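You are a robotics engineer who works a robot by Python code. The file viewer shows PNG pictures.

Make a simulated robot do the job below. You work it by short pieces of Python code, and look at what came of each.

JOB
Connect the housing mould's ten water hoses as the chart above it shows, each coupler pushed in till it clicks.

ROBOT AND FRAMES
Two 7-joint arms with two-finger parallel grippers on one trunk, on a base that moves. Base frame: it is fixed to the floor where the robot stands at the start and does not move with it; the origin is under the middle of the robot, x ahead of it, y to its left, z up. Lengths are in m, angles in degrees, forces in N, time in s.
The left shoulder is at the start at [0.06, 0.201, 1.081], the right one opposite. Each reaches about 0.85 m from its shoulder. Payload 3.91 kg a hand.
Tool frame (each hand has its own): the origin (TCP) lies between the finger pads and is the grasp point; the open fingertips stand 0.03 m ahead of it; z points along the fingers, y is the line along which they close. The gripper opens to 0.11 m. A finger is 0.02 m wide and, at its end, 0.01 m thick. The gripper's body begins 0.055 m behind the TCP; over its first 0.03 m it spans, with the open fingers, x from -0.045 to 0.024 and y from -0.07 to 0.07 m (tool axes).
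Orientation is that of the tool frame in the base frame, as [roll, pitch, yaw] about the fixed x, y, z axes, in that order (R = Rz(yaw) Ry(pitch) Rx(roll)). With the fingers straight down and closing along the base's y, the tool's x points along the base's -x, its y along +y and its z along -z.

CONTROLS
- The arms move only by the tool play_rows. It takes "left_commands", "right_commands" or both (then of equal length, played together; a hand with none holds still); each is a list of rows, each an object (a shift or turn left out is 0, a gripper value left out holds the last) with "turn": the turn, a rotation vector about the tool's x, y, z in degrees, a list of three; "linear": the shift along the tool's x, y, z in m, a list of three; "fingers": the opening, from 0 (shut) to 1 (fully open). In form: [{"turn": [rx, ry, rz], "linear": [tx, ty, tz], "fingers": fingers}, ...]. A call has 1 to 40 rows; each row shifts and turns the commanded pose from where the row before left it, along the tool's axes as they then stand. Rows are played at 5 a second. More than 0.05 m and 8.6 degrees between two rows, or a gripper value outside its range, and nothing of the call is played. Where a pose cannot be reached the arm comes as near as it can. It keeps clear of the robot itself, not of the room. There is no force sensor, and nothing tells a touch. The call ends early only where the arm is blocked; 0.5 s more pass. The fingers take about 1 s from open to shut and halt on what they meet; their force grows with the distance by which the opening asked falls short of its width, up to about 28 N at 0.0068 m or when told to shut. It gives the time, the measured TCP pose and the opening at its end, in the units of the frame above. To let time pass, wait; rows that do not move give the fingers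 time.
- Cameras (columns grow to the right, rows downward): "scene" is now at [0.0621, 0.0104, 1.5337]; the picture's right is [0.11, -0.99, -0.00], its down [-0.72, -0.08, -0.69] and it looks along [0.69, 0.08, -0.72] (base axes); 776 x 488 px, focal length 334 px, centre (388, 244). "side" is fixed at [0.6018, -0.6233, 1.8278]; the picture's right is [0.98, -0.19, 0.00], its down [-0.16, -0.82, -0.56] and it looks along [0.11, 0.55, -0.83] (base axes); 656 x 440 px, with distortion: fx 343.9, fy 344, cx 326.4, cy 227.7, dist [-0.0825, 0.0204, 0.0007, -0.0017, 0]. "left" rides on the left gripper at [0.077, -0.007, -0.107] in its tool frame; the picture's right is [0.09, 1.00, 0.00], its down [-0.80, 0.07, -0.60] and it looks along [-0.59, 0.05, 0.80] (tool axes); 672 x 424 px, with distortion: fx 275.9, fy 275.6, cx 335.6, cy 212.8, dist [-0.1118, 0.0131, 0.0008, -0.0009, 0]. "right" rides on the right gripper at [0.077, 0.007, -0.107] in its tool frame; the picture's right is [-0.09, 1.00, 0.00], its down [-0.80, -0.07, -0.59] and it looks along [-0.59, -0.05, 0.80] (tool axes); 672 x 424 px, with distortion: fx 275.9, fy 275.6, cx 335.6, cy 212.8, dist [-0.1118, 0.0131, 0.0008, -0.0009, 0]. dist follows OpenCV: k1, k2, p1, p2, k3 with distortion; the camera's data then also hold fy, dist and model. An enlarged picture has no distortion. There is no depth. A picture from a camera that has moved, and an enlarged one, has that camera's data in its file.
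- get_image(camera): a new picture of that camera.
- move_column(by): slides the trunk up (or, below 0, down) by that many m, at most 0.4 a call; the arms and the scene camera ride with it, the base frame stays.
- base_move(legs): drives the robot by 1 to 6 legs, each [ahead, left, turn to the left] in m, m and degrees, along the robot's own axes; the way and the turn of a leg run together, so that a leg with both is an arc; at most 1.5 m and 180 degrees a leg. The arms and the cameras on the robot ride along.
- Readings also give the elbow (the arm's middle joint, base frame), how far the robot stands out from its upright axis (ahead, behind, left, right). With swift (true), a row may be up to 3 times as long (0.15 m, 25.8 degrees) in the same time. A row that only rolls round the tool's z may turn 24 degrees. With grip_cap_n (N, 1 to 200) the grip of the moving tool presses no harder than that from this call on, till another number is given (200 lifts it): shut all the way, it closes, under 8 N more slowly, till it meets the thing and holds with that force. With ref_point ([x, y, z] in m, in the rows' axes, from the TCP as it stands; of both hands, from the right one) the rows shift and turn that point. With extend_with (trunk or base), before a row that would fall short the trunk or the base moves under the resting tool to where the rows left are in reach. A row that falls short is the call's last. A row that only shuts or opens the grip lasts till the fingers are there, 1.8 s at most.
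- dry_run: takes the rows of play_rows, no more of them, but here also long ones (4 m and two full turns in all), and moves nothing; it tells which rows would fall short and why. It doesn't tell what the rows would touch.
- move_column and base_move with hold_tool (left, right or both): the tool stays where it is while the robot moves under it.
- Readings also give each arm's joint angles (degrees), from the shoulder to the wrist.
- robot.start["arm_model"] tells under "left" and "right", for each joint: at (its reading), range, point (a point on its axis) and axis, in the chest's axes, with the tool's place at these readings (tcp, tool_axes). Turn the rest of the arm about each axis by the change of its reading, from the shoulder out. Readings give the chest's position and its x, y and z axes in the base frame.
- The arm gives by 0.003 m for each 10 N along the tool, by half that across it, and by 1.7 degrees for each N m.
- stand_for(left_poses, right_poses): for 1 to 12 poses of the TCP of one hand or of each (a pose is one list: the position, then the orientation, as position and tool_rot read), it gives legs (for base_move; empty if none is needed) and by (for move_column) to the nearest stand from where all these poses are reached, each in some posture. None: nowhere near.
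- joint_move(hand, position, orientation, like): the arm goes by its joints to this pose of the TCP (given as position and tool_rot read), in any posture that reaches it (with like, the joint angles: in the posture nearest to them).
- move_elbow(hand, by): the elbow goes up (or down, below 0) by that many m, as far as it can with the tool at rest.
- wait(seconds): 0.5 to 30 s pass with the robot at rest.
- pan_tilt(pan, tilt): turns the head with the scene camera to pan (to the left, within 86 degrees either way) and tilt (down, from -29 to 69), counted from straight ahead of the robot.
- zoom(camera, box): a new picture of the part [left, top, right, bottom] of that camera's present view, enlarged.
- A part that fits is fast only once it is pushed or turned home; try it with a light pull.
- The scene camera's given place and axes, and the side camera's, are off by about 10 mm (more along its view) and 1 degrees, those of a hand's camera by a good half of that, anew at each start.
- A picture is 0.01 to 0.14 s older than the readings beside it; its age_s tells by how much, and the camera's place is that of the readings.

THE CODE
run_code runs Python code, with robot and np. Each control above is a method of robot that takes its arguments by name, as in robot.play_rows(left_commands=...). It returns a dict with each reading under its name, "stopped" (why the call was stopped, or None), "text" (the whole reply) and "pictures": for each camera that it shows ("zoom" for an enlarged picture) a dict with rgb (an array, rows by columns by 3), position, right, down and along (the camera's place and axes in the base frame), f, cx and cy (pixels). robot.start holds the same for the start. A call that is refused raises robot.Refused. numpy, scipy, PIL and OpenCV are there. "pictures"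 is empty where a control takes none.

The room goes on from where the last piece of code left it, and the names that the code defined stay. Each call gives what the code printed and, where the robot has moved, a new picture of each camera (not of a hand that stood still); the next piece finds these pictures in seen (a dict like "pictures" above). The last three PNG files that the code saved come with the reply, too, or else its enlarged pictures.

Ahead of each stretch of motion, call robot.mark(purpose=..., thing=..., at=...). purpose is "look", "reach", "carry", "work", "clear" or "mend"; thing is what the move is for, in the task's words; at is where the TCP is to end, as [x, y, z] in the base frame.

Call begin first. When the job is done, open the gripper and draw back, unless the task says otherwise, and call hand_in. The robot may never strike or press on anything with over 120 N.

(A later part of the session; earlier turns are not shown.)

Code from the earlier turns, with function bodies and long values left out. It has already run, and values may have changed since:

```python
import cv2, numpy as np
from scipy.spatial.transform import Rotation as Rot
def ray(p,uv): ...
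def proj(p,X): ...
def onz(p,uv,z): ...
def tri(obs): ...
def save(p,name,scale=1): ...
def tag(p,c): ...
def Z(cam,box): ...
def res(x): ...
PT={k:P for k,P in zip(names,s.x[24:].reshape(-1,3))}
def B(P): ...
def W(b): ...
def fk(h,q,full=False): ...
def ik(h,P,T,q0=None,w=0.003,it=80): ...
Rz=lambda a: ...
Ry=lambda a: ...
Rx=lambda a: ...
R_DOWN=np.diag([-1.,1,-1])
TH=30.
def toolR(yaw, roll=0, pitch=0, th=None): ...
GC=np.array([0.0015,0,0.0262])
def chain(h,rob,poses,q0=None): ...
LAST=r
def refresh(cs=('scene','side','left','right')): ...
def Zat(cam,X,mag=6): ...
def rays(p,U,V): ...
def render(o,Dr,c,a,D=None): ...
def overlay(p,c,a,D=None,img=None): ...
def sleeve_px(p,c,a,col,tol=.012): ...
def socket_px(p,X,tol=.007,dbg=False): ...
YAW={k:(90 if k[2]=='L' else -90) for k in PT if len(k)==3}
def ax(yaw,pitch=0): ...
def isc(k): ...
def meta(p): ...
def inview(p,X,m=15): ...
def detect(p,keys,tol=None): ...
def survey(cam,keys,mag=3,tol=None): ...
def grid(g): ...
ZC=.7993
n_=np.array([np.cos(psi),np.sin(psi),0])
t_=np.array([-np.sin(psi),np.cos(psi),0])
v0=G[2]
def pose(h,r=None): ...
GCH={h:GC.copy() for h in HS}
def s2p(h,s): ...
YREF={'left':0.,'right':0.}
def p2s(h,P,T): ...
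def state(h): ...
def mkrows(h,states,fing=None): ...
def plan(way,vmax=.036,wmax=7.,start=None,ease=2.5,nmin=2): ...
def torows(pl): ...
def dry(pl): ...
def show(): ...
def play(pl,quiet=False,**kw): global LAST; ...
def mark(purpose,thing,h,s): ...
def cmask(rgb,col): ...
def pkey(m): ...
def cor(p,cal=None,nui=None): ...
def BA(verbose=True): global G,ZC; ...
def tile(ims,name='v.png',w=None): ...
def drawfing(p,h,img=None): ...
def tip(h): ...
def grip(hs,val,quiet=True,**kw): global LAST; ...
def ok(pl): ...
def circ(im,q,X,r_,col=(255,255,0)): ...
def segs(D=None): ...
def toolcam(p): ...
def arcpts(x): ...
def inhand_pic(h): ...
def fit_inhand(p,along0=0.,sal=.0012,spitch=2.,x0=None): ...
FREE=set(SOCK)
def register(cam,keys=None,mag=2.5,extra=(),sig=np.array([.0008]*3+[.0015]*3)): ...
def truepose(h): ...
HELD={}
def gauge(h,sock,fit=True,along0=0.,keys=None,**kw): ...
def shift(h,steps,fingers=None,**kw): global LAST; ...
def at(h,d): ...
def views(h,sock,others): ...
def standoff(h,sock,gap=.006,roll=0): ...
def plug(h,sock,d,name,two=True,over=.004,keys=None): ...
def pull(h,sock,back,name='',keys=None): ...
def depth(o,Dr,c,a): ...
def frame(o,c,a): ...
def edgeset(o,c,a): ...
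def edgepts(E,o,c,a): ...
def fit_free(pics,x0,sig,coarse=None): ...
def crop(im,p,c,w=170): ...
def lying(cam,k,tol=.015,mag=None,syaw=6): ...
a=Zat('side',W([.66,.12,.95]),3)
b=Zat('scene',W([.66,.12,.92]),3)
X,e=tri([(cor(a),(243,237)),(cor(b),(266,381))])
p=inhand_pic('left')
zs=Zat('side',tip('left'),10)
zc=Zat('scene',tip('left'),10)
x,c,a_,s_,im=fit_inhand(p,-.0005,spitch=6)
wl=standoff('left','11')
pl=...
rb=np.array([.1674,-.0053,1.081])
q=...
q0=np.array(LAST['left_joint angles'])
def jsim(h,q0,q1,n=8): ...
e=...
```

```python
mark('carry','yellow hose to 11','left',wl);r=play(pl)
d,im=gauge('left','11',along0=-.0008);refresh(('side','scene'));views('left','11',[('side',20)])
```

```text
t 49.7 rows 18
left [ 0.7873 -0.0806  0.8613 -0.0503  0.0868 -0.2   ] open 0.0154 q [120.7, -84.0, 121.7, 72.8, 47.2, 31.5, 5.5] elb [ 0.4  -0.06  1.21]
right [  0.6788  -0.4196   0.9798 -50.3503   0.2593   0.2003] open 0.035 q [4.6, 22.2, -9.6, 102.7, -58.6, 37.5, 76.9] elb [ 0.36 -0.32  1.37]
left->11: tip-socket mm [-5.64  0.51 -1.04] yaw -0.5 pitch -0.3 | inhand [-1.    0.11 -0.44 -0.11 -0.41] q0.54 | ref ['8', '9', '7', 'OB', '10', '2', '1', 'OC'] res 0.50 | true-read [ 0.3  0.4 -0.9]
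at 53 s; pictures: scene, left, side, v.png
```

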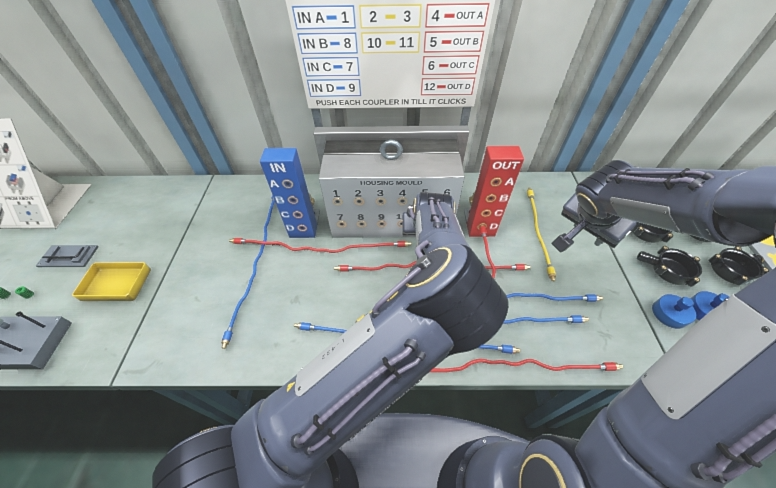

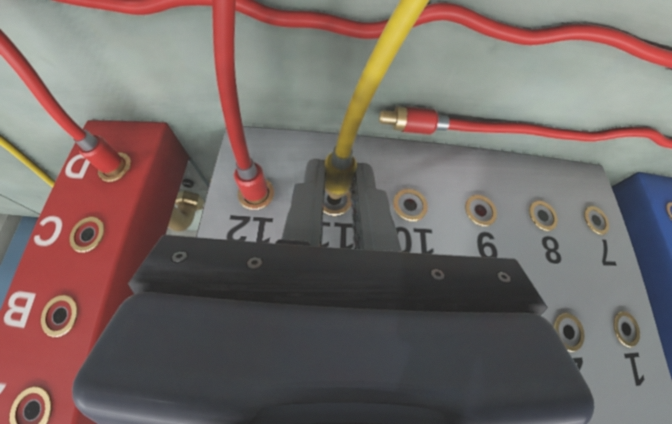

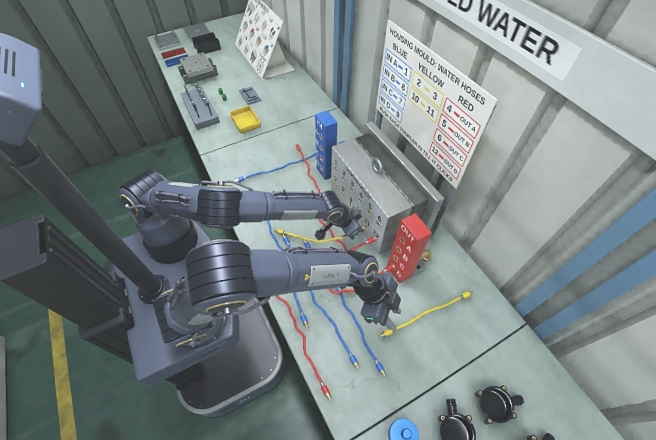

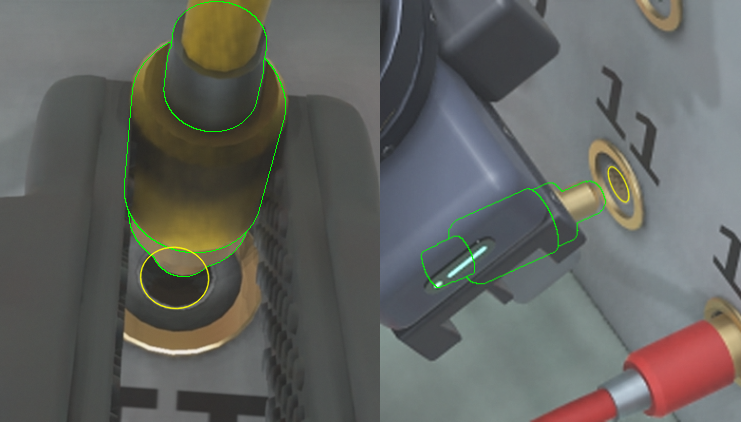

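```python
BIAS={'left':np.array([.001,0,-.0003]),'right':np.array([0,-.0002,-.0002])}
def label(sock):return {'I':'IN ','O':'OUT '}[sock[0]]+sock[1:] if sock[0] in 'IO' else sock
def gq(h,sock,keys):
    import io,contextlib
    with contextlib.redirect_stdout(io.StringIO()):d,_=gauge(h,sock,fit=False,keys=keys)
    return d-BIAS[h]
def plug(h,sock,d,name,two=False,over=.0075,keys=None):
    d=d-BIAS[h];keys=keys or [k for k in FREE if k!=sock];nm=label(sock)
    if np.abs(d[1:]).max()>.004 or not -.012<d[0]<-.0015:print('NOT READY');return False
    robot.mark(purpose='work',thing=f'{name} coupler into {nm}',at=at(h,[.011-d[0],-d[1],-d[2]]))
    first=np.array([max(0,-d[0]-.0025)*.6,-d[1]*.9,-d[2]*.9]);rem=-d[0]-first[0];s0=state(h)
    if two:
        shift(h,[first]+[[(rem+.0045)/3,0,0]]*3);d1=gq(h,sock,keys);print('entered',(d1*1e3).round(1))
        if d1[0]<.0005 or np.abs(d1[1:]).max()>.0016:print('NOT ENTERED');return False
        shift(h,[[(.0065+over)/3,0,-.0002]]*3)
    else:shift(h,[first,[rem/2,0,0],[rem/2+.001,0,0]]+[[(.010+over)/4,0,-.00015]]*4)
    s1=state(h);d2=gq(h,sock,keys);print('pushed',(d2*1e3).round(1),'dpitch %.1f'%(s1[5]-s0[5]))
    if .005<d2[0]<.0097 and np.abs(d2[1:]).max()<.0016:
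        shift(h,[[.0015,0,0]]*2);over+=.003;s1=state(h);d2=gq(h,sock,keys);print('pushed more',(d2*1e3).round(1),'dpitch %.1f'%(s1[5]-s0[5]))
    if d2[0]<.0092:print('NOT HOME, overshoot',over);return False
    robot.mark(purpose='work',thing=f'light pull on {name} coupler in {nm}',at=at(h,[0,0,0]))
    shift(h,[[-(over+.0035)/3,0,.0002]]*3);s2=state(h);d3=gq(h,sock,keys)
    x,c,a,s_,im=fit_inhand(inhand_pic(h),HELD[h][2][0]);slip=(x[:3]-HELD[h][2][:3])*1e3
    good=d3[0]>.0095 and d3[0]-d2[0]>-.001
    print('pulled',(d3*1e3).round(1),'dpitch %.1f, slip'%(s2[5]-s0[5]),slip.round(1),'LATCHED' if good else 'CHECK','t',LAST['clock'])
    if good:FREE.discard(sock)
    return good
plug('left','11',d,'yellow hose',two=True)
refresh();a=Zat('side',W([.6,.05,.81]),5);tile([a])
```

```text
entered [ 3.4  0.1 -0.4]
pushed [12.2  0.1 -0.6] dpitch -0.9
pulled [12.4  0.1 -0.5] dpitch 0.5, slip [-0.9 -0.   0.5] LATCHED t 56.1
at 56 s; pictures: scene, left, side, v.png
```

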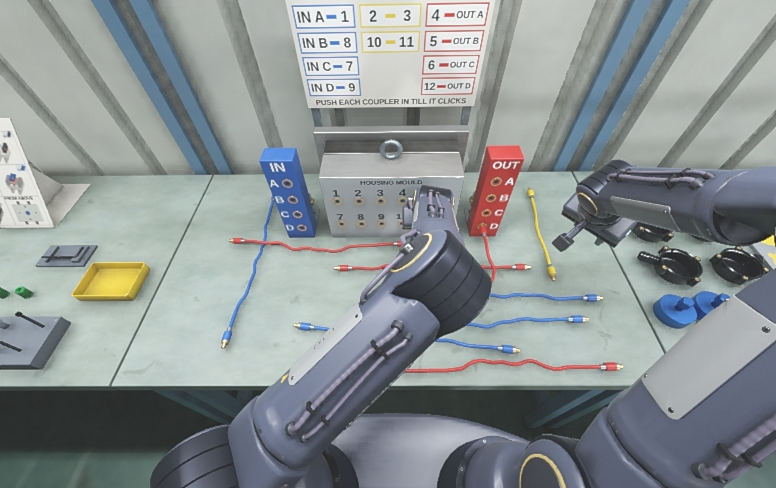

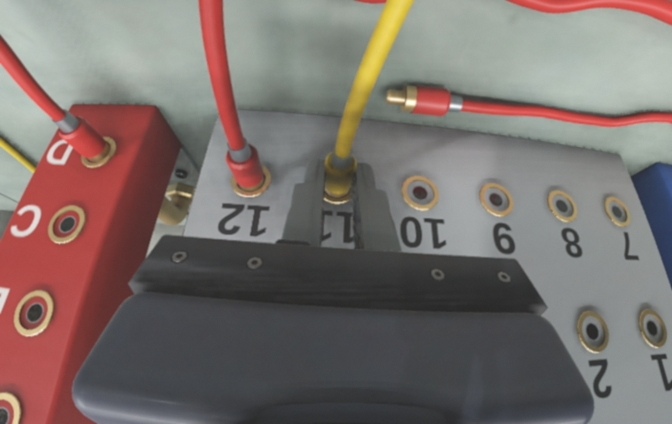

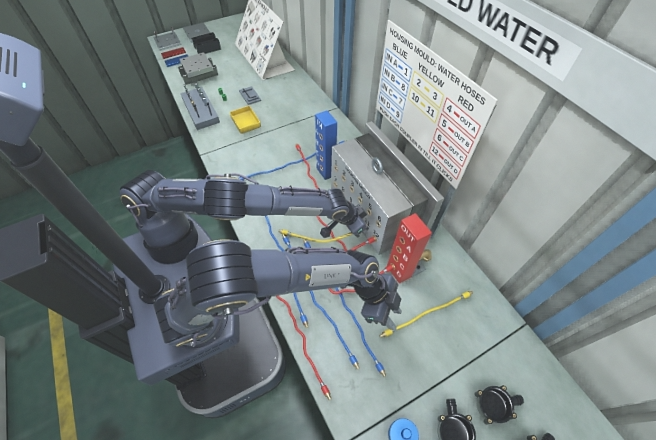

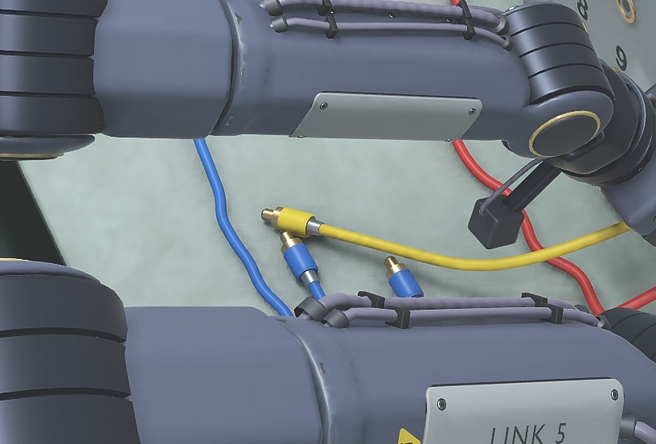

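```python
def seed(k,p,uv_c,uv_tip,z=None):
    c=onz(cor(p),uv_c,z or ZC);t=onz(cor(p),uv_tip,z or ZC);d_=B(t)-B(c);PT[k]=c;YAW[k]=np.degrees(np.arctan2(d_[1],d_[0]));print(k,B(c),YAW[k])
def setk(k,x):PT[k]=W(x[:3]);YAW[k]=x[3]
seed('Y1L',a,(294,222),(264,214))
x,im1=lying('side','Y1L',mag=14);setk('Y1L',x)
x,im2=lying('side','B3L',mag=14,syaw=10);setk('B3L',x)
def topview(p,cu,cv,half=.1,z=None,n=440):
    g=np.linspace(half,-half,n);V,U=np.meshgrid(cv+g,cu+g);P=U[...,None]*n_+(V[...,None]+v0)*t_+np.array([0,0,z or ZC])
    uv=proj(cor(p),P.reshape(-1,3)).reshape(n,n,2)-.5;im=cv2.remap(p['rgb'],uv[...,0].astype(np.float32),uv[...,1].astype(np.float32),cv2.INTER_LINEAR)
    return im,(lambda b:(int((cv+half-b[1])/(2*half)*(n-1)),int((cu+half-b[0])/(2*half)*(n-1))))
def footprint(im,f,c,yaw,op):
    R=Rz(yaw)[:2,:2]
    for sg in (1,-1):
        q=[f(c[:2]+R@np.array([a_,sg*y])) for a_,y in ((-.012,op/2),(.012,op/2),(.012,op/2+.0105),(-.012,op/2+.0105))];cv2.polylines(im,[np.array(q)],True,(255,0,255),1)
im,f=topview(a,.59,.05,.07);footprint(im,f,B(PT['Y1L']),YAW['Y1L'],.026);footprint(im,f,B(PT['B3L']),YAW['B3L'],.026)
tile([im1,im2,im],w=400)
```

```text
Y1L [0.5778 0.0619 0.81  ] 134.347577907584
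Y1L side found [  0.5795   0.06     0.81   133.8655  -0.3926] q0.47 moved mm [ 1.7 -1.8]
B3L side found [ 0.568   0.028   0.81   90.3688 -0.2226] q0.58 moved mm [0.4 0.2]
at 56 s; pictures: v.png
```

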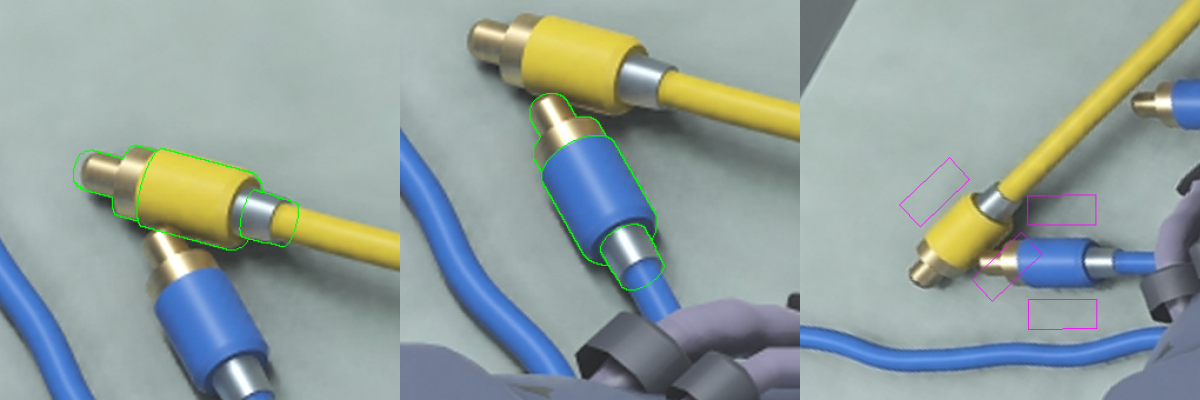

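```python
GCH['left']=GC.copy();sl=state('left');q=np.array(LAST['left_joint angles'])
w1=sl+[-.025,0,.045,0,0,0];w2=np.array([.72,-.03,.99,8,0,0])
for s in (w1,w2):
    T=toolR(s[3]);q,e=ik('left',s[:3]-T@GC-rb,T,q);print(q.round(),e)
tg=np.array([.70,.34,.99,62,0,0]);T=toolR(tg[3]);q1,e=ik('left',tg[:3]-T@GC-rb,T,[0,40,-10,95,-50,40,90]);print(q1.round(),e);jsim('left',q,q1)
print(chain('right',tuple(rb),[((.62,-.1,.98),60),((.605,.03,.81),134),((.79,-.027,.861),0)],LAST['right_joint angles']))
```

```text
[120. -78. 124.  73.  38.  34.  11.] 2.9834523924440696e-05
[107. -67. 114.  89.  35.  38.  15.] 5.746389562860922e-05
[ -9.  30. -13.  96. -54.  51.  92.] 9.38921953680315e-07
  [ 0.72 -0.03  0.99] [8. 0. 0.] [ 0.32 -0.04  1.31]
  [ 0.712 -0.004  1.168] [14. -7. 15.] [0.24 0.   1.36]
  [0.678 0.064 1.295] [ 25. -20.  22.] [0.18 0.07 1.39]
  [0.652 0.158 1.349] [ 37. -33.  20.] [0.15 0.15 1.41]
  [0.652 0.248 1.33 ] [ 46. -39.  10.] [0.16 0.23 1.41]
  [0.672 0.307 1.255] [ 52. -37.  -0.] [0.19 0.29 1.4 ]
  [0.692 0.332 1.154] [ 57. -28.  -8.] [0.26 0.32 1.39]
  [0.701 0.336 1.056] [ 61. -14.  -8.] [0.33 0.32 1.38]
  [0.7  0.34 0.99] [62. -0.  0.] [0.39 0.27 1.37]
[((0.62, -0.1, 0.98), 60, array([  7.,  22.,  17., 115.,  -4.,  29., -52.]), np.float64(0.0), array([ 0.35, -0.33,  1.37])), ((0.605, 0.03, 0.81), 134, array([   2.,   69.,   27.,   83.,  -23.,   54., -101.]), np.float64(0.0), array([ 0.54, -0.26,  1.19])), ((0.79, -0.027, 0.861), 0, array([-45.,  69., -42.,  84.,  23.,  17.,   7.]), np.float64(0.0), array([ 0.45, -0.04,  1.27]))]
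at 56 s; pictures: none, as the robot has not moved
```

```python
def jmove(h,s,like):
    global LAST
    P,T=s2p(h,np.array(s,float));r=robot.joint_move(hand=h,position=[float(x) for x in P],orientation=[float(x) for x in Rot.from_matrix(T).as_euler('xyz',degrees=True)],like=[float(x) for x in like]);LAST=r;YREF[h]=s[3]
    if r['stopped']:print('STOPPED',r['stopped'])
    print('t',r['clock']);show();return r
mark('clear','yellow hose coupler in 11','left',tg);grip(['left'],.03)
r=play(plan({'left':[w1,[.72,-.02,1.02,8,0,0,.036]]}),quiet=True)
try:jmove('left',tg,q1)
except robot.Refused as e:print('refused',e);show()
refresh()
ps=[Zat('side',PT['Y1L'],12),Zat('scene',PT['Y1L'],10)]
x,s_=fit_free(ps,np.r_[B(PT['Y1L']),YAW['Y1L'],-5],[.003,.003,.003,5,12]);print(x,s_)
tile([crop(overlay(p,W(x[:3]),ax(x[3],x[4])),p,W(x[:3]),200) for p in ps])
```

```text
t 64.2
left [ 0.7002  0.3398  0.9906 61.8497  0.0866  0.    ] open 0.0351 q [-9.3, 28.9, -13.2, 96.5, -53.8, 50.5, 92.0] elb [0.39 0.27 1.37]
right [  0.6781  -0.4193   0.9798 -50.4003   0.1729   0.2002] open 0.035 q [4.7, 22.2, -9.6, 102.7, -58.4, 37.6, 76.7] elb [ 0.36 -0.32  1.37]
[  0.5791   0.0583   0.8129 128.0046 -10.6141] 0.5912822670604261
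at 64 s; pictures: scene, left, side, v.png
```

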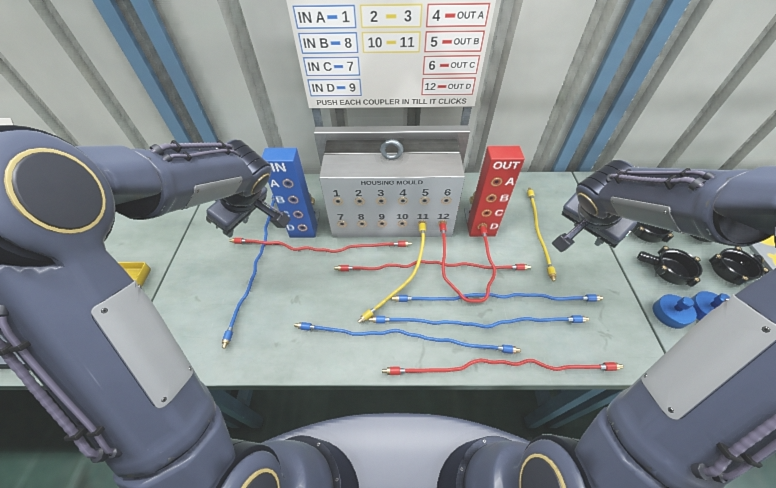

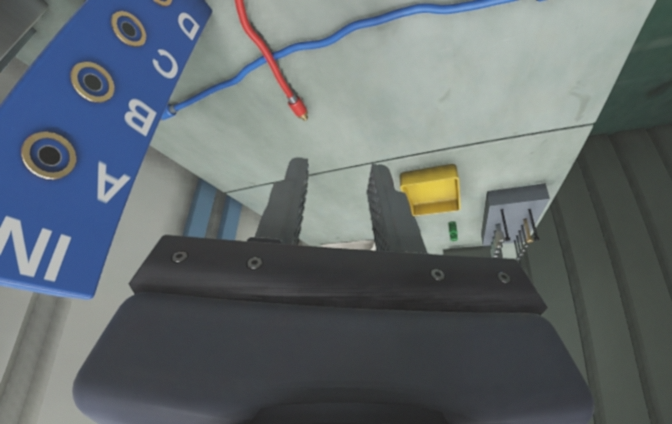

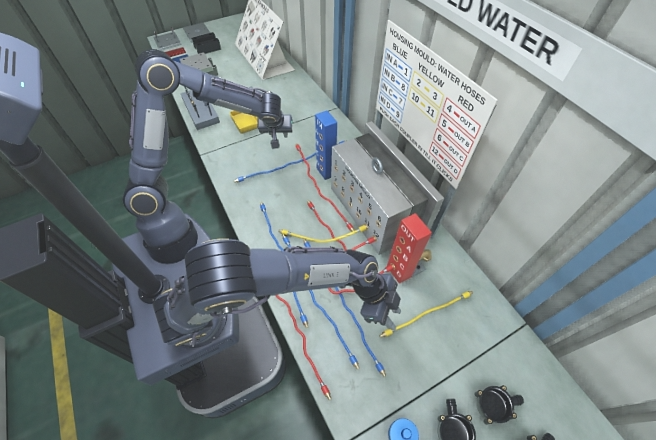

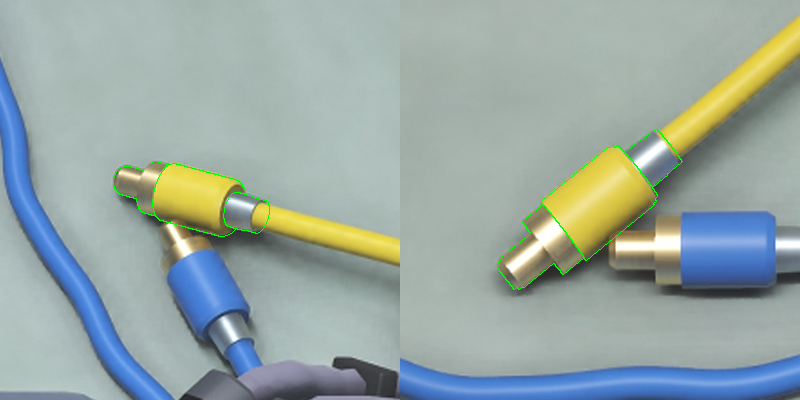

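```python
xy=x.copy();PT['Y1L']=W(xy[:3]);YAW['Y1L']=xy[3];av=np.array([np.cos(np.radians(xy[3])),np.sin(np.radians(xy[3])),0]);rv=np.array([av[1],-av[0],0])
GCH['right']=GC.copy()
wr=np.r_[xy[:3]+av*.004+[0,0,.04],xy[3],0,xy[4],.025]
pl=plan({'right':[[.645,-.19,.98,35,0,-4,.03],[.595,.025,.92,112,0,-9,.026],wr]})
if ok(pl):
    mark('reach','yellow hose, free coupler','right',wr);r=play(pl)
    refresh();print(register('right'));p=Zat('right',PT['Y1L'],3.5)
    x,s_=fit_free([p],xy,[.002,.002,.001,2,2]);print(x,s_,(x-xy).round(4));print('true-read',B(truepose('right')[0])-B(pose('right')[0]))
    tile([drawfing(p,'right',overlay(p,W(x[:3]),ax(x[3],x[4])))])
```

```text
t 71.0 rows 29
left [ 0.6997  0.3418  0.9898 61.8997  0.     -0.2   ] open 0.0351 q [-9.2, 28.8, -13.2, 96.6, -53.9, 50.3, 92.1] elb [0.39 0.28 1.37]
right [  0.5757   0.0626   0.8537 128.1014   0.1916 -10.3998] open 0.0257 q [1.1, 64.8, 40.1, 93.5, -45.4, 53.7, -67.2] elb [ 0.54 -0.26  1.21]
([], 0)
[  0.5798   0.0587   0.8122 128.2198 -10.5783] 0.5300784923963241 [ 0.0007  0.0004 -0.0007  0.2152  0.0359]
true-read [ 0.001  -0.0003 -0.001 ]
at 71 s; pictures: scene, right, side, v.png
```

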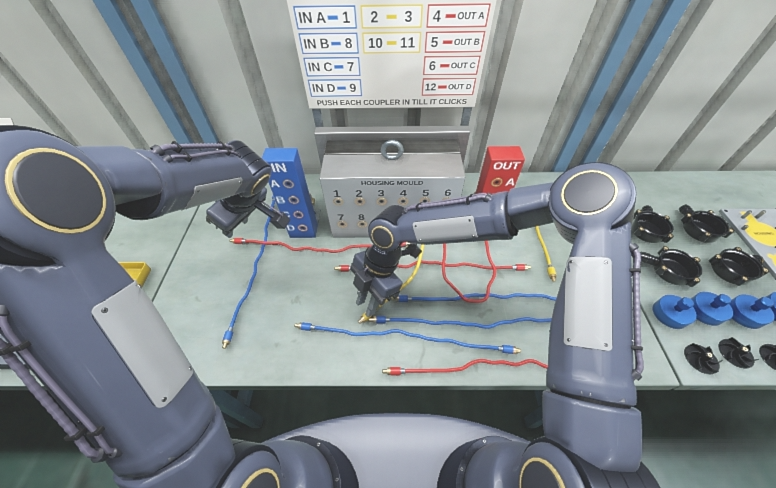

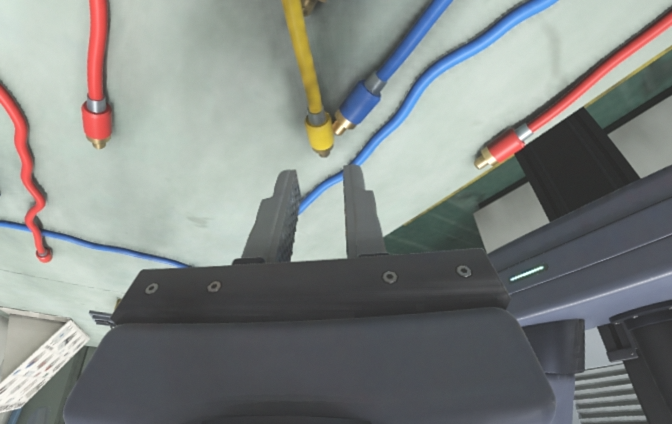

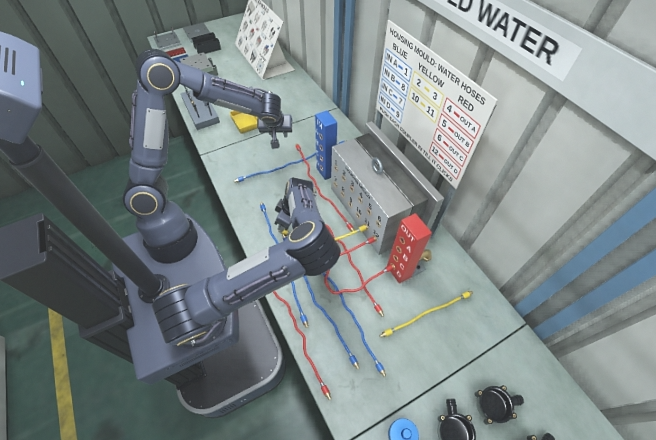

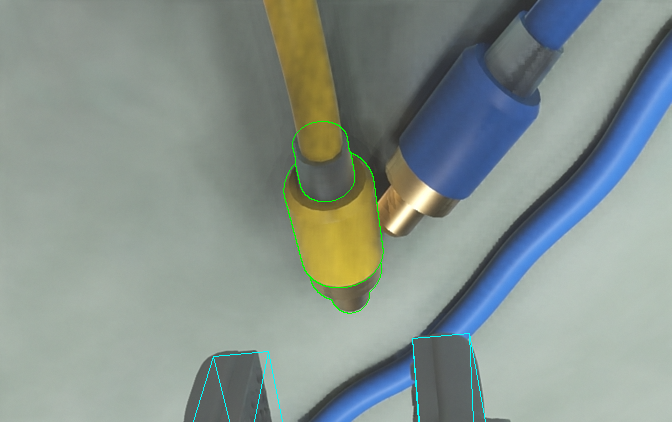

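```python
c0=np.r_[xy[:2],0]
wA=np.r_[c0+av*.007+[0,0,.8228],128,0,-10.6];wB=np.r_[c0+av*.006+rv*.022+[0,0,.8222],126,0,-10.6];wC=np.r_[c0+av*.001+rv*.023+[0,0,.8122],125,0,-10.6]
p1=plan({'right':[wA]},vmax=.016,ease=1.5);p2=plan({'right':[wB,wC]},vmax=.008,ease=1.5,start={'right':wA})
pl={'right':np.vstack([p1['right'],p2['right'][1:]])}
mark('reach','yellow hose, free coupler','right',wC);r=play(pl)
refresh();P,T=pose('right');s=state('right');lv=-rv
ps=[Zat('right',tip('right'),4),Zat('scene',tip('right'),10)]
x,s_=fit_free(ps,np.r_[s[:3]+lv*.004,125,-10],[.003,.003,.002,4,5]);print(x,s_,'along',(x-s[:5])[:3]@av,'left',(x-s[:5])[:3]@lv,'up',x[2]-s[2])
tile([crop(overlay(p,W(x[:3]),ax(x[3],x[4])),p,W(x[:3]),200) for p in ps])
```

```text
t 73.3 rows 10
left [ 0.6997  0.3418  0.9898 61.8997  0.     -0.2   ] open 0.0351 q [-9.2, 28.8, -13.2, 96.7, -53.9, 50.3, 92.1] elb [0.39 0.28 1.37]
right [  0.5973   0.0721   0.8132 124.9488  -0.0962 -10.9   ] open 0.0258 q [-0.4, 70.4, 36.3, 88.5, -47.4, 50.2, -66.4] elb [ 0.55 -0.24  1.19]
[  0.5942   0.0716   0.8119 122.4671  -9.7556] 0.37331220068725174 along 0.0014504879432643252 left 0.0027961681933536195 up -0.001281408601111922
at 73 s; pictures: scene, right, side, v.png
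```

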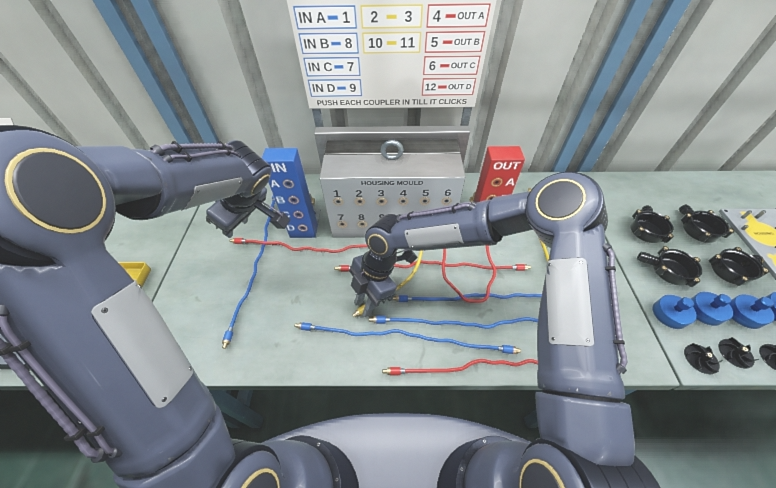

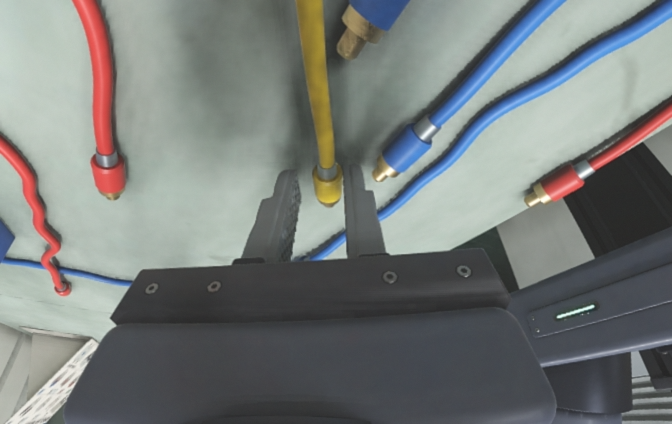

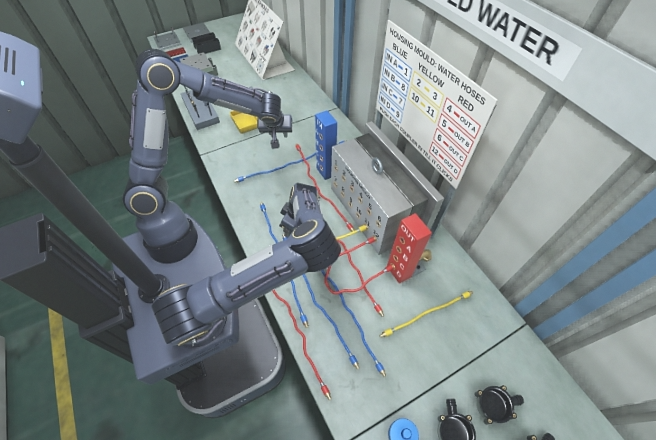

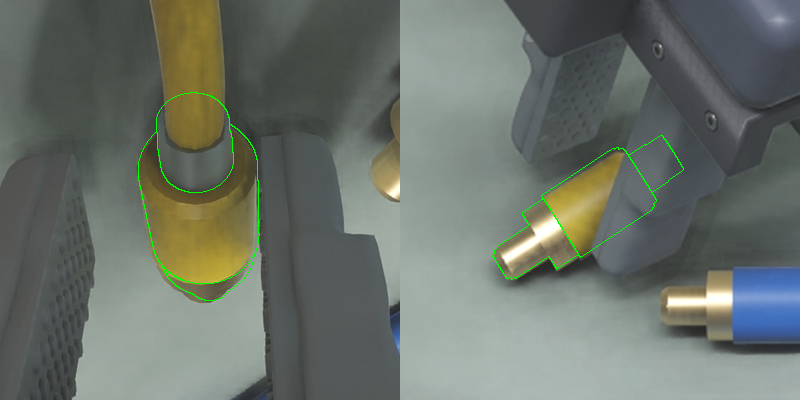

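```python
shift('right',[av*.001+lv*.0015+[0,0,-.002]]);grip(['right'],0);print(LAST['right_opening'])
refresh(('right',));x,c,a_,s_,im=fit_inhand(inhand_pic('right'),.0003,spitch=4);HELD['right']=(c,a_,x);print(x,s_)
wr=standoff('right','10');print(wr)
pl=plan({'right':[[.612,.078,.85,118,0,-7],[.675,.08,.875,85,0,0],[.74,.028,.872,38,0,0],np.array(wr)+[-.012,.004,.003,5,0,0],wr]},vmax=.025,wmax=7.5)
if .0135<LAST['right_opening']<.0175 and ok(pl):
    mark('carry','yellow hose coupler to 10','right',wr);r=play(pl)
    d,im=gauge('right','10',along0=.0003);refresh(('side','scene'));views('right','10',[('side',20)])
```

```text
0.0152
[ 0.001  -0.0002  0.0013  1.7477 -0.9906] 0.5894872218490232
[np.float64(0.7875219398081509), np.float64(-0.026895285207068964), np.float64(0.8602049565494599), 0.07, 0, 0]
t 79.6 rows 21
left [ 0.6996  0.3422  0.9897 61.8997  0.     -0.2   ] open 0.0351 q [-9.2, 28.8, -13.2, 96.7, -53.9, 50.4, 92.1] elb [0.39 0.28 1.37]
right [ 0.7884 -0.027   0.8597  0.0997  0.      0.1   ] open 0.0152 q [-38.2, 63.3, -28.3, 85.6, -20.1, 15.2, 42.1] elb [ 0.46 -0.08  1.29]
right->10: tip-socket mm [-3.94 -1.81 -1.74] yaw -0.1 pitch 1.9 | inhand [ 1.38 -0.25  0.91  1.75 -0.1 ] q0.57 | ref ['8', '9', '7', 'OB', '1', 'OC'] res 0.12 | true-read [ 0.8 -1.5 -0.9]
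at 80 s; pictures: scene, right, side, v.png
```

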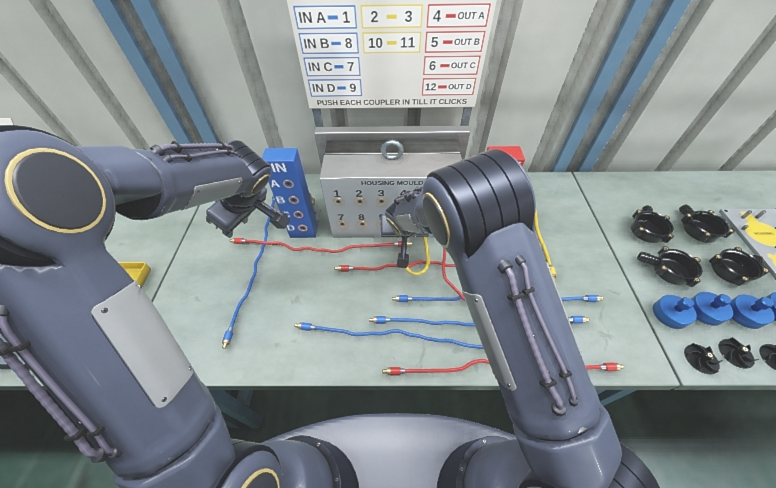

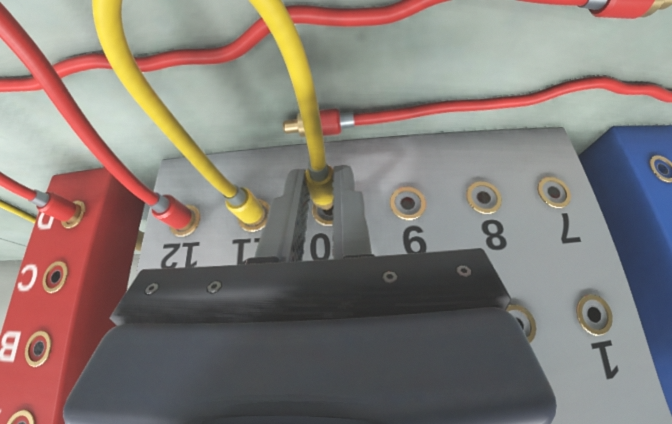

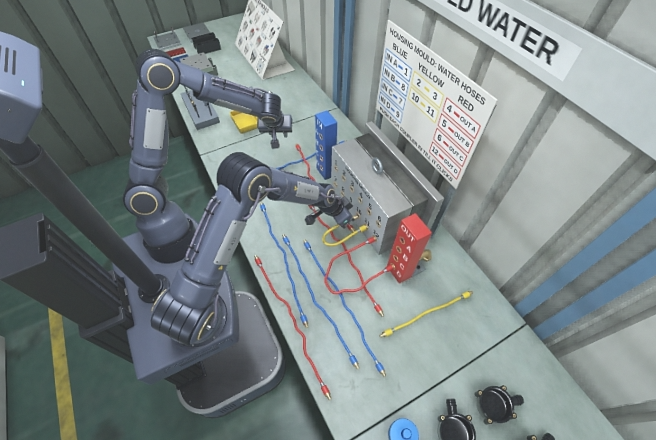

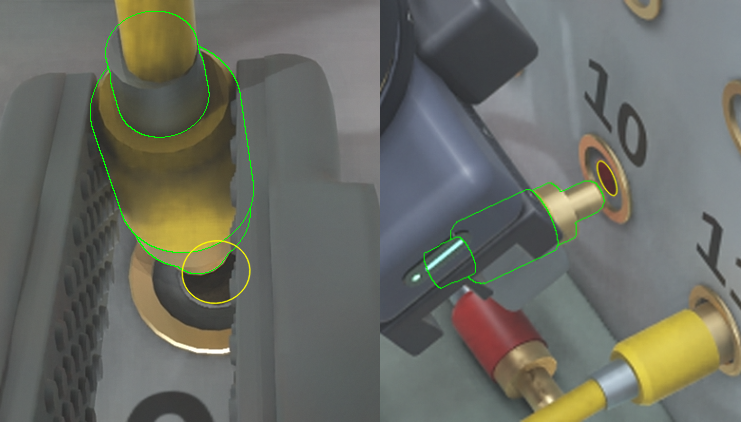

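```python
plug('right','10',d,'yellow hose',two=True)
refresh();a=Zat('side',W([.70,-.12,.82]),3.5);tile([a])
```

```text
entered [1.8 0.3 0.5]
pushed [9.7 0.4 0.1] dpitch -0.9
pulled [10.   0.4  0.1] dpitch 0.2, slip [-0.6  0.1  0.4] LATCHED t 82.6
at 83 s; pictures: scene, right, side, v.png
```

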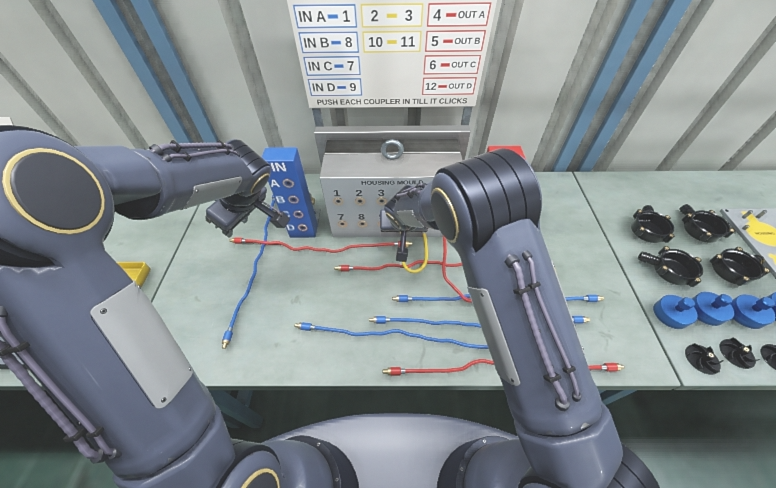

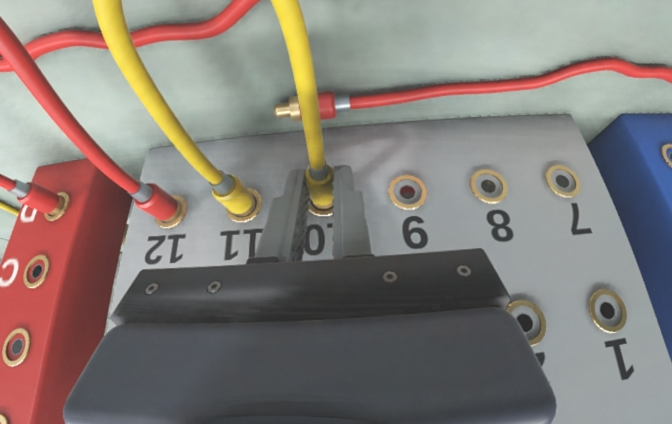

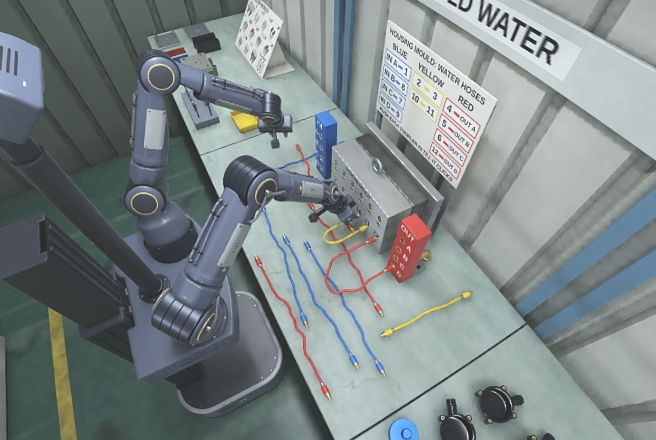

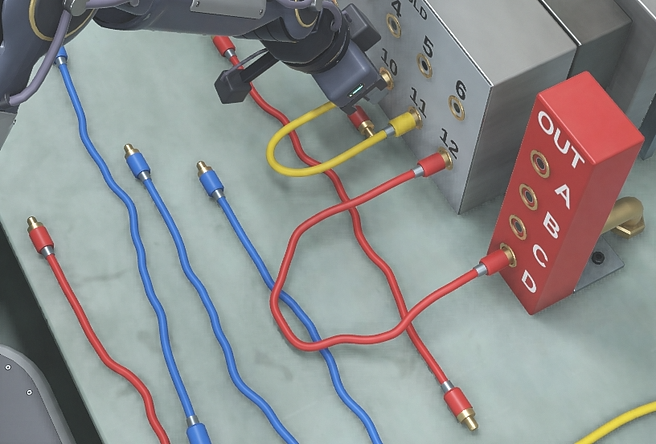

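```python
def release(h,thing,to):
    GCH[h]=GC.copy();s=state(h);mark('clear',thing,h,s+[-.025,0,.045,0,0,0]);grip([h],.029);return np.r_[s+[-.025,0,.045,0,0,0],.029]
def pre(k,op=.034,dz=.04):
    b=B(PT[k]);return np.array([b[0],b[1],ZC+dz,YAW[k],0,0,op])
xl,im1=lying('scene','R3L');xr,im2=lying('side','R3R');setk('R3L',xl);setk('R3R',xr)
wl,wr=pre('R3L'),pre('R3R')
w0=release('right','yellow hose coupler in 10',None)
pl=plan({'left':[None,[.705,.25,.96,76,0,0],[.713,.14,.89,88,0,0],wl],'right':[w0,[.735,-.19,.955,-45,0,0,.032],[.716,-.318,.90,-85,0,0,.034],wr]},vmax=.033,wmax=7.5)
if ok(pl):
    mark('reach','red hose for 6 - OUT C','right',wr);r=play(pl);refresh()
    xl,im1=lying('left','R3L');xr,im2=lying('right','R3R');tile([im1,im2])
```

```text
R3L scene found [ 0.7133  0.1238  0.81   89.6485 -0.1985] q0.55 moved mm [ 0.  -0.3]
R3R side found [  0.7144  -0.331    0.81   -89.7447   0.1207] q0.61 moved mm [0.2 0.1]
t 88.3 rows 18
left [ 0.7128  0.1222  0.8501 89.2997  0.1727  0.3002] open 0.0351 q [-25.8, 65.4, -11.4, 74.2, -40.3, 66.7, 133.9] elb [0.5  0.12 1.26]
right [  0.7152  -0.3313   0.8501 -89.5003  -0.      -0.2   ] open 0.0331 q [-29.0, 67.1, -53.9, 83.6, -2.6, 42.5, 92.1] elb [ 0.5  -0.11  1.25]
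R3L left found [ 0.7123  0.1225  0.8099 90.0807 -0.3628] q0.52 moved mm [-1.1 -1.3]
R3R right found [  0.7142  -0.3294   0.8099 -89.9156  -0.3123] q0.55 moved mm [-0.2  1.7]
at 88 s; pictures: scene, right, left, side, v.png
```

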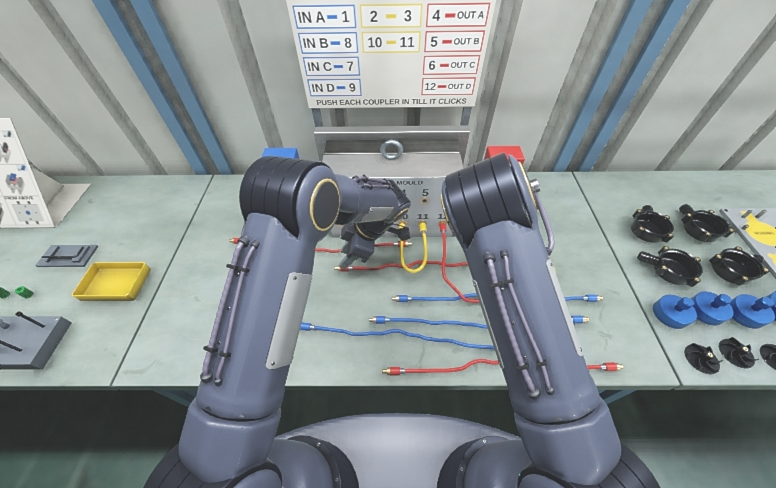

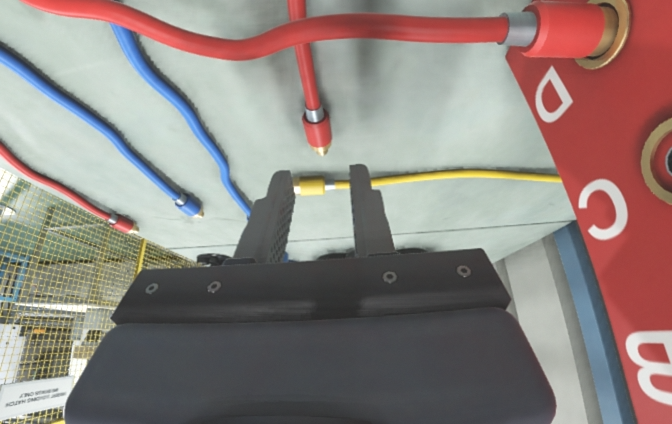

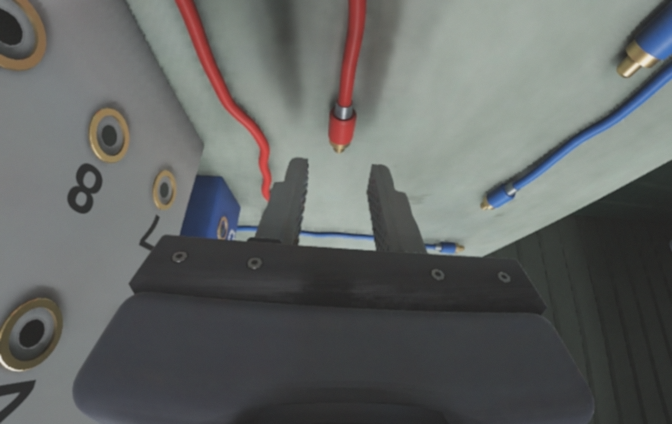

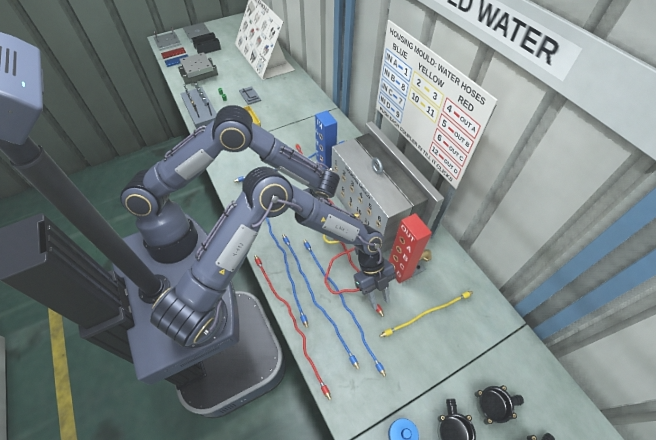

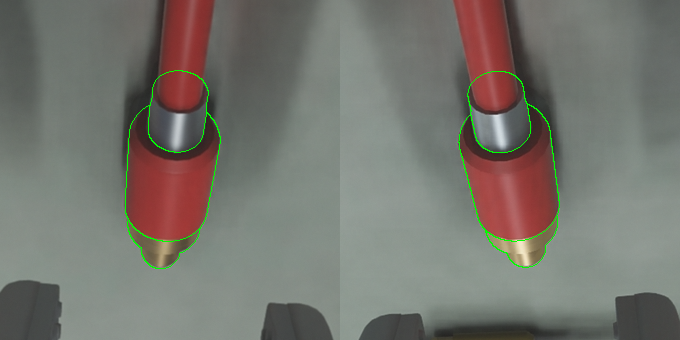

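```python
ZG=.8095
def grasp(items,thing):
    way={}
    for h,(k,x) in items.items():
        b=B(PT[k]);a=np.array([np.cos(np.radians(x[3])),np.sin(np.radians(x[3]))]);dl=x[:2]-b[:2];c=x[:2]-a*(dl@a)*.6
        way[h]=[[c[0],c[1],ZG,x[3],0,0]];GCH[h]=GC.copy()
    h=list(way)[-1];mark('reach',thing,h,way[h][0]);play(plan(way,vmax=.018,ease=1.5),quiet=True);grip(list(way),0);refresh(tuple(way));good=True
    for h in way:
        x,c,a,s_,im=fit_inhand(inhand_pic(h),0.,sal=.001);HELD[h]=(c,a,x);print(h,'open',LAST[h+'_opening'],'z %.4f'%state(h)[2],(x*[1e3,1e3,1e3,1,1]).round(2),'q%.2f'%s_)
        good&=.0135<LAST[h+'_opening']<.0175 and s_>.4
    return good
def lead(w,dv=0,dz=.004):return np.array(w)+[-.013,dv,dz,0,0,0]
if grasp({'left':('R3L',xl),'right':('R3R',xr)},'red hose for 6 - OUT C'):
    wr=standoff('right','OC')
    pl=plan({'left':[[.68,.123,.84,90,0,0],[.60,.118,.885,78,0,0],[.60,.09,.975,55,0,0],[.68,.03,1.02,30,0,0],[.715,-.01,1.0,18,0,0],[.72,-.015,.995,16,0,0]],
             'right':[[.68,-.331,.84,-90,0,0],[.60,-.326,.885,-78,0,0],[.60,-.30,.975,-55,0,0],[.715,-.258,.96,-18,0,0],lead(wr),wr]},vmax=.03,wmax=7)
    if ok(pl):
        mark('carry','red hose to OUT C','right',wr);r=play(pl)
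        d,im=gauge('right','OC');refresh(('side','scene'));views('right','OC',[('side',20)])
```

```text
left open 0.0152 z 0.8099 [ 0.63 -0.06  1.74 -0.7   0.31] q0.66
right open 0.0153 z 0.8093 [ 0.59 -0.14  0.68 -1.12 -0.15] q0.62
t 95.6 rows 20
left [ 0.7193 -0.015   0.9942 16.0497 -0.0865  0.1   ] open 0.0152 q [-33.4, 44.6, 2.4, 89.2, -56.2, 51.2, 84.6] elb [0.43 0.16 1.35]
right [ 0.7883 -0.2445  0.9029  0.0997  0.173   0.1002] open 0.0153 q [-7.0, 42.4, -15.2, 93.4, -25.1, 14.8, 15.7] elb [ 0.45 -0.27  1.33]
right->OC: tip-socket mm [-3.85 -1.46  1.6 ] yaw -0.4 pitch 0.4 | inhand [ 0.82 -0.33  0.19  0.38 -0.45] q0.57 | ref ['6', '5', '9', '4'] res 1.34 | true-read [ 1.5 -1.1 -1. ]
at 99 s; pictures: scene, right, left, side, v.png
```

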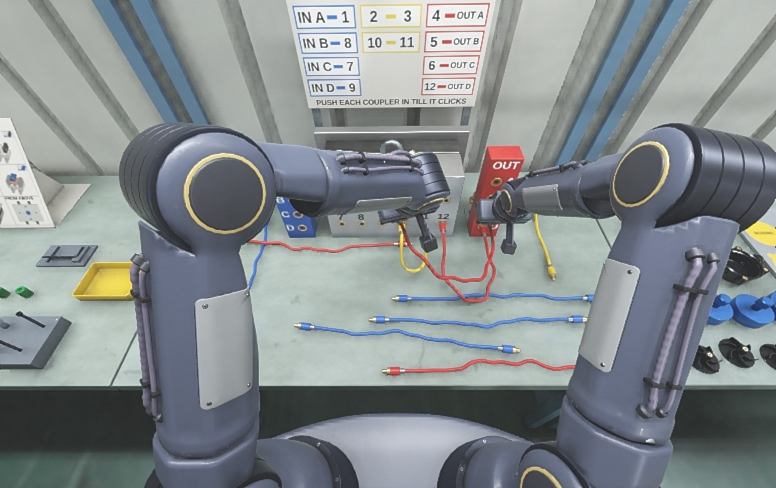

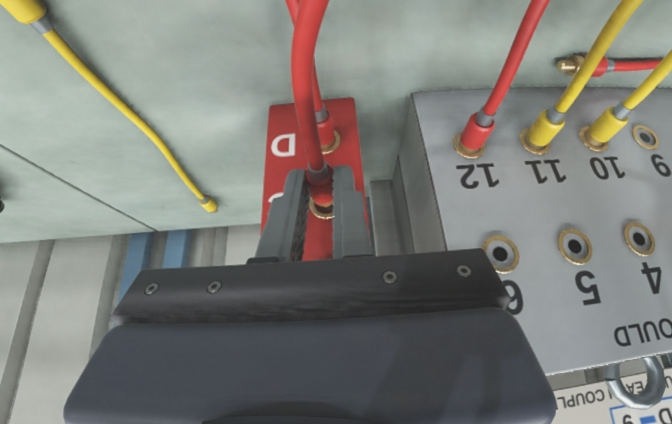

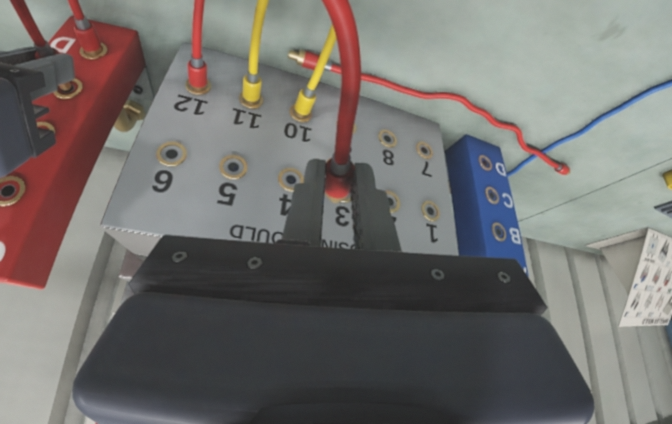

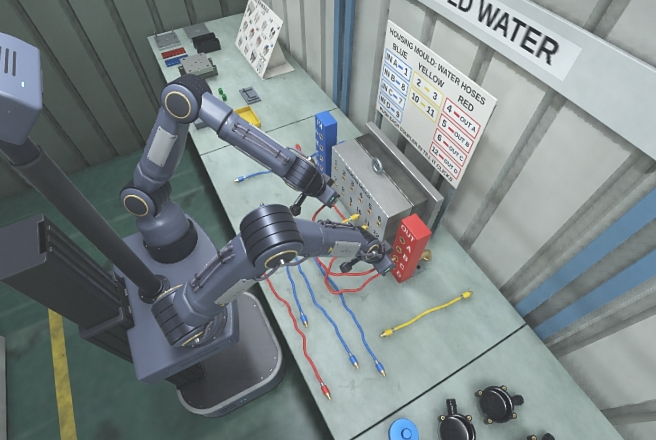

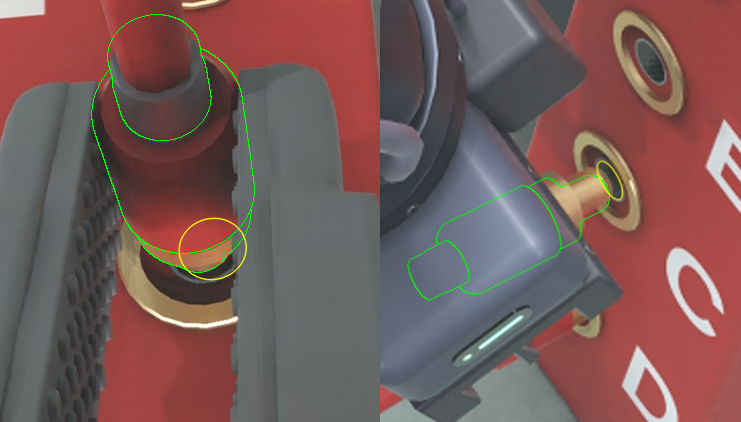

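```python
EZ=np.array([0,0,1.])
def grads(p,sg):
    L=cv2.GaussianBlur(cv2.cvtColor(p['rgb'].astype(np.float32)/255,cv2.COLOR_RGB2Lab),(0,0),sg);return cv2.Sobel(L,-1,1,0)/8*sg,cv2.Sobel(L,-1,0,1)/8*sg
def escore(q,g,P,Tn,sat=12):
    uv=proj(q,P)-.5;tg=proj(q,P+Tn*1e-4)-.5-uv;tg/=np.linalg.norm(tg,axis=1)[:,None];m=uv.astype(np.float32)[None]
    return np.tanh(np.linalg.norm(cv2.remap(g[0],m,None,1)[0]*tg[:,1:]-cv2.remap(g[1],m,None,1)[0]*tg[:,:1],axis=1)/sat)
def ring(X,r_,pr,f):
    f=f[:,None];return X-pr*n_+r_*(np.cos(f)*EZ+np.sin(f)*t_),-np.sin(f)*EZ+np.cos(f)*t_
for cam,k in (('left','5'),('right','5'),('left','6')):
    p=Zat(cam,PT[k],6);q=cor(p);uv=socket_px(p,PT[k]);o,dd=ray(q,uv);X=o+dd*((PT[k]-o)@n_)/(dd@n_);g=grads(p,1.5);out=[]
    for r0 in (.0122,.0088):
        best=max((escore(q,g,*ring(X,r_,pr,np.radians(np.linspace(-110,110,60))),30).mean(),r_,pr) for r_ in np.arange(r0-.001,r0+.001,.0001) for pr in np.arange(-.0005,.003,.0001));out.append(np.round(best,4))
    print(cam,k,out)
tile([p])
```

```text
Traceback (most recent call last):
  File "code49", line 11, in <module>
    p=Zat(cam,PT[k],6);q=cor(p);uv=socket_px(p,PT[k]);o,dd=ray(q,uv);X=o+dd*((PT[k]-o)@n_)/(dd@n_);g=grads(p,1.5);out=[]
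                                                           ~~~^^^^^^
  File "code2", line 8, in ray
    u,v=uv
    ^^^
TypeError: cannot unpack non-iterable NoneType object
at 99 s; pictures: 468_zoom.png
```

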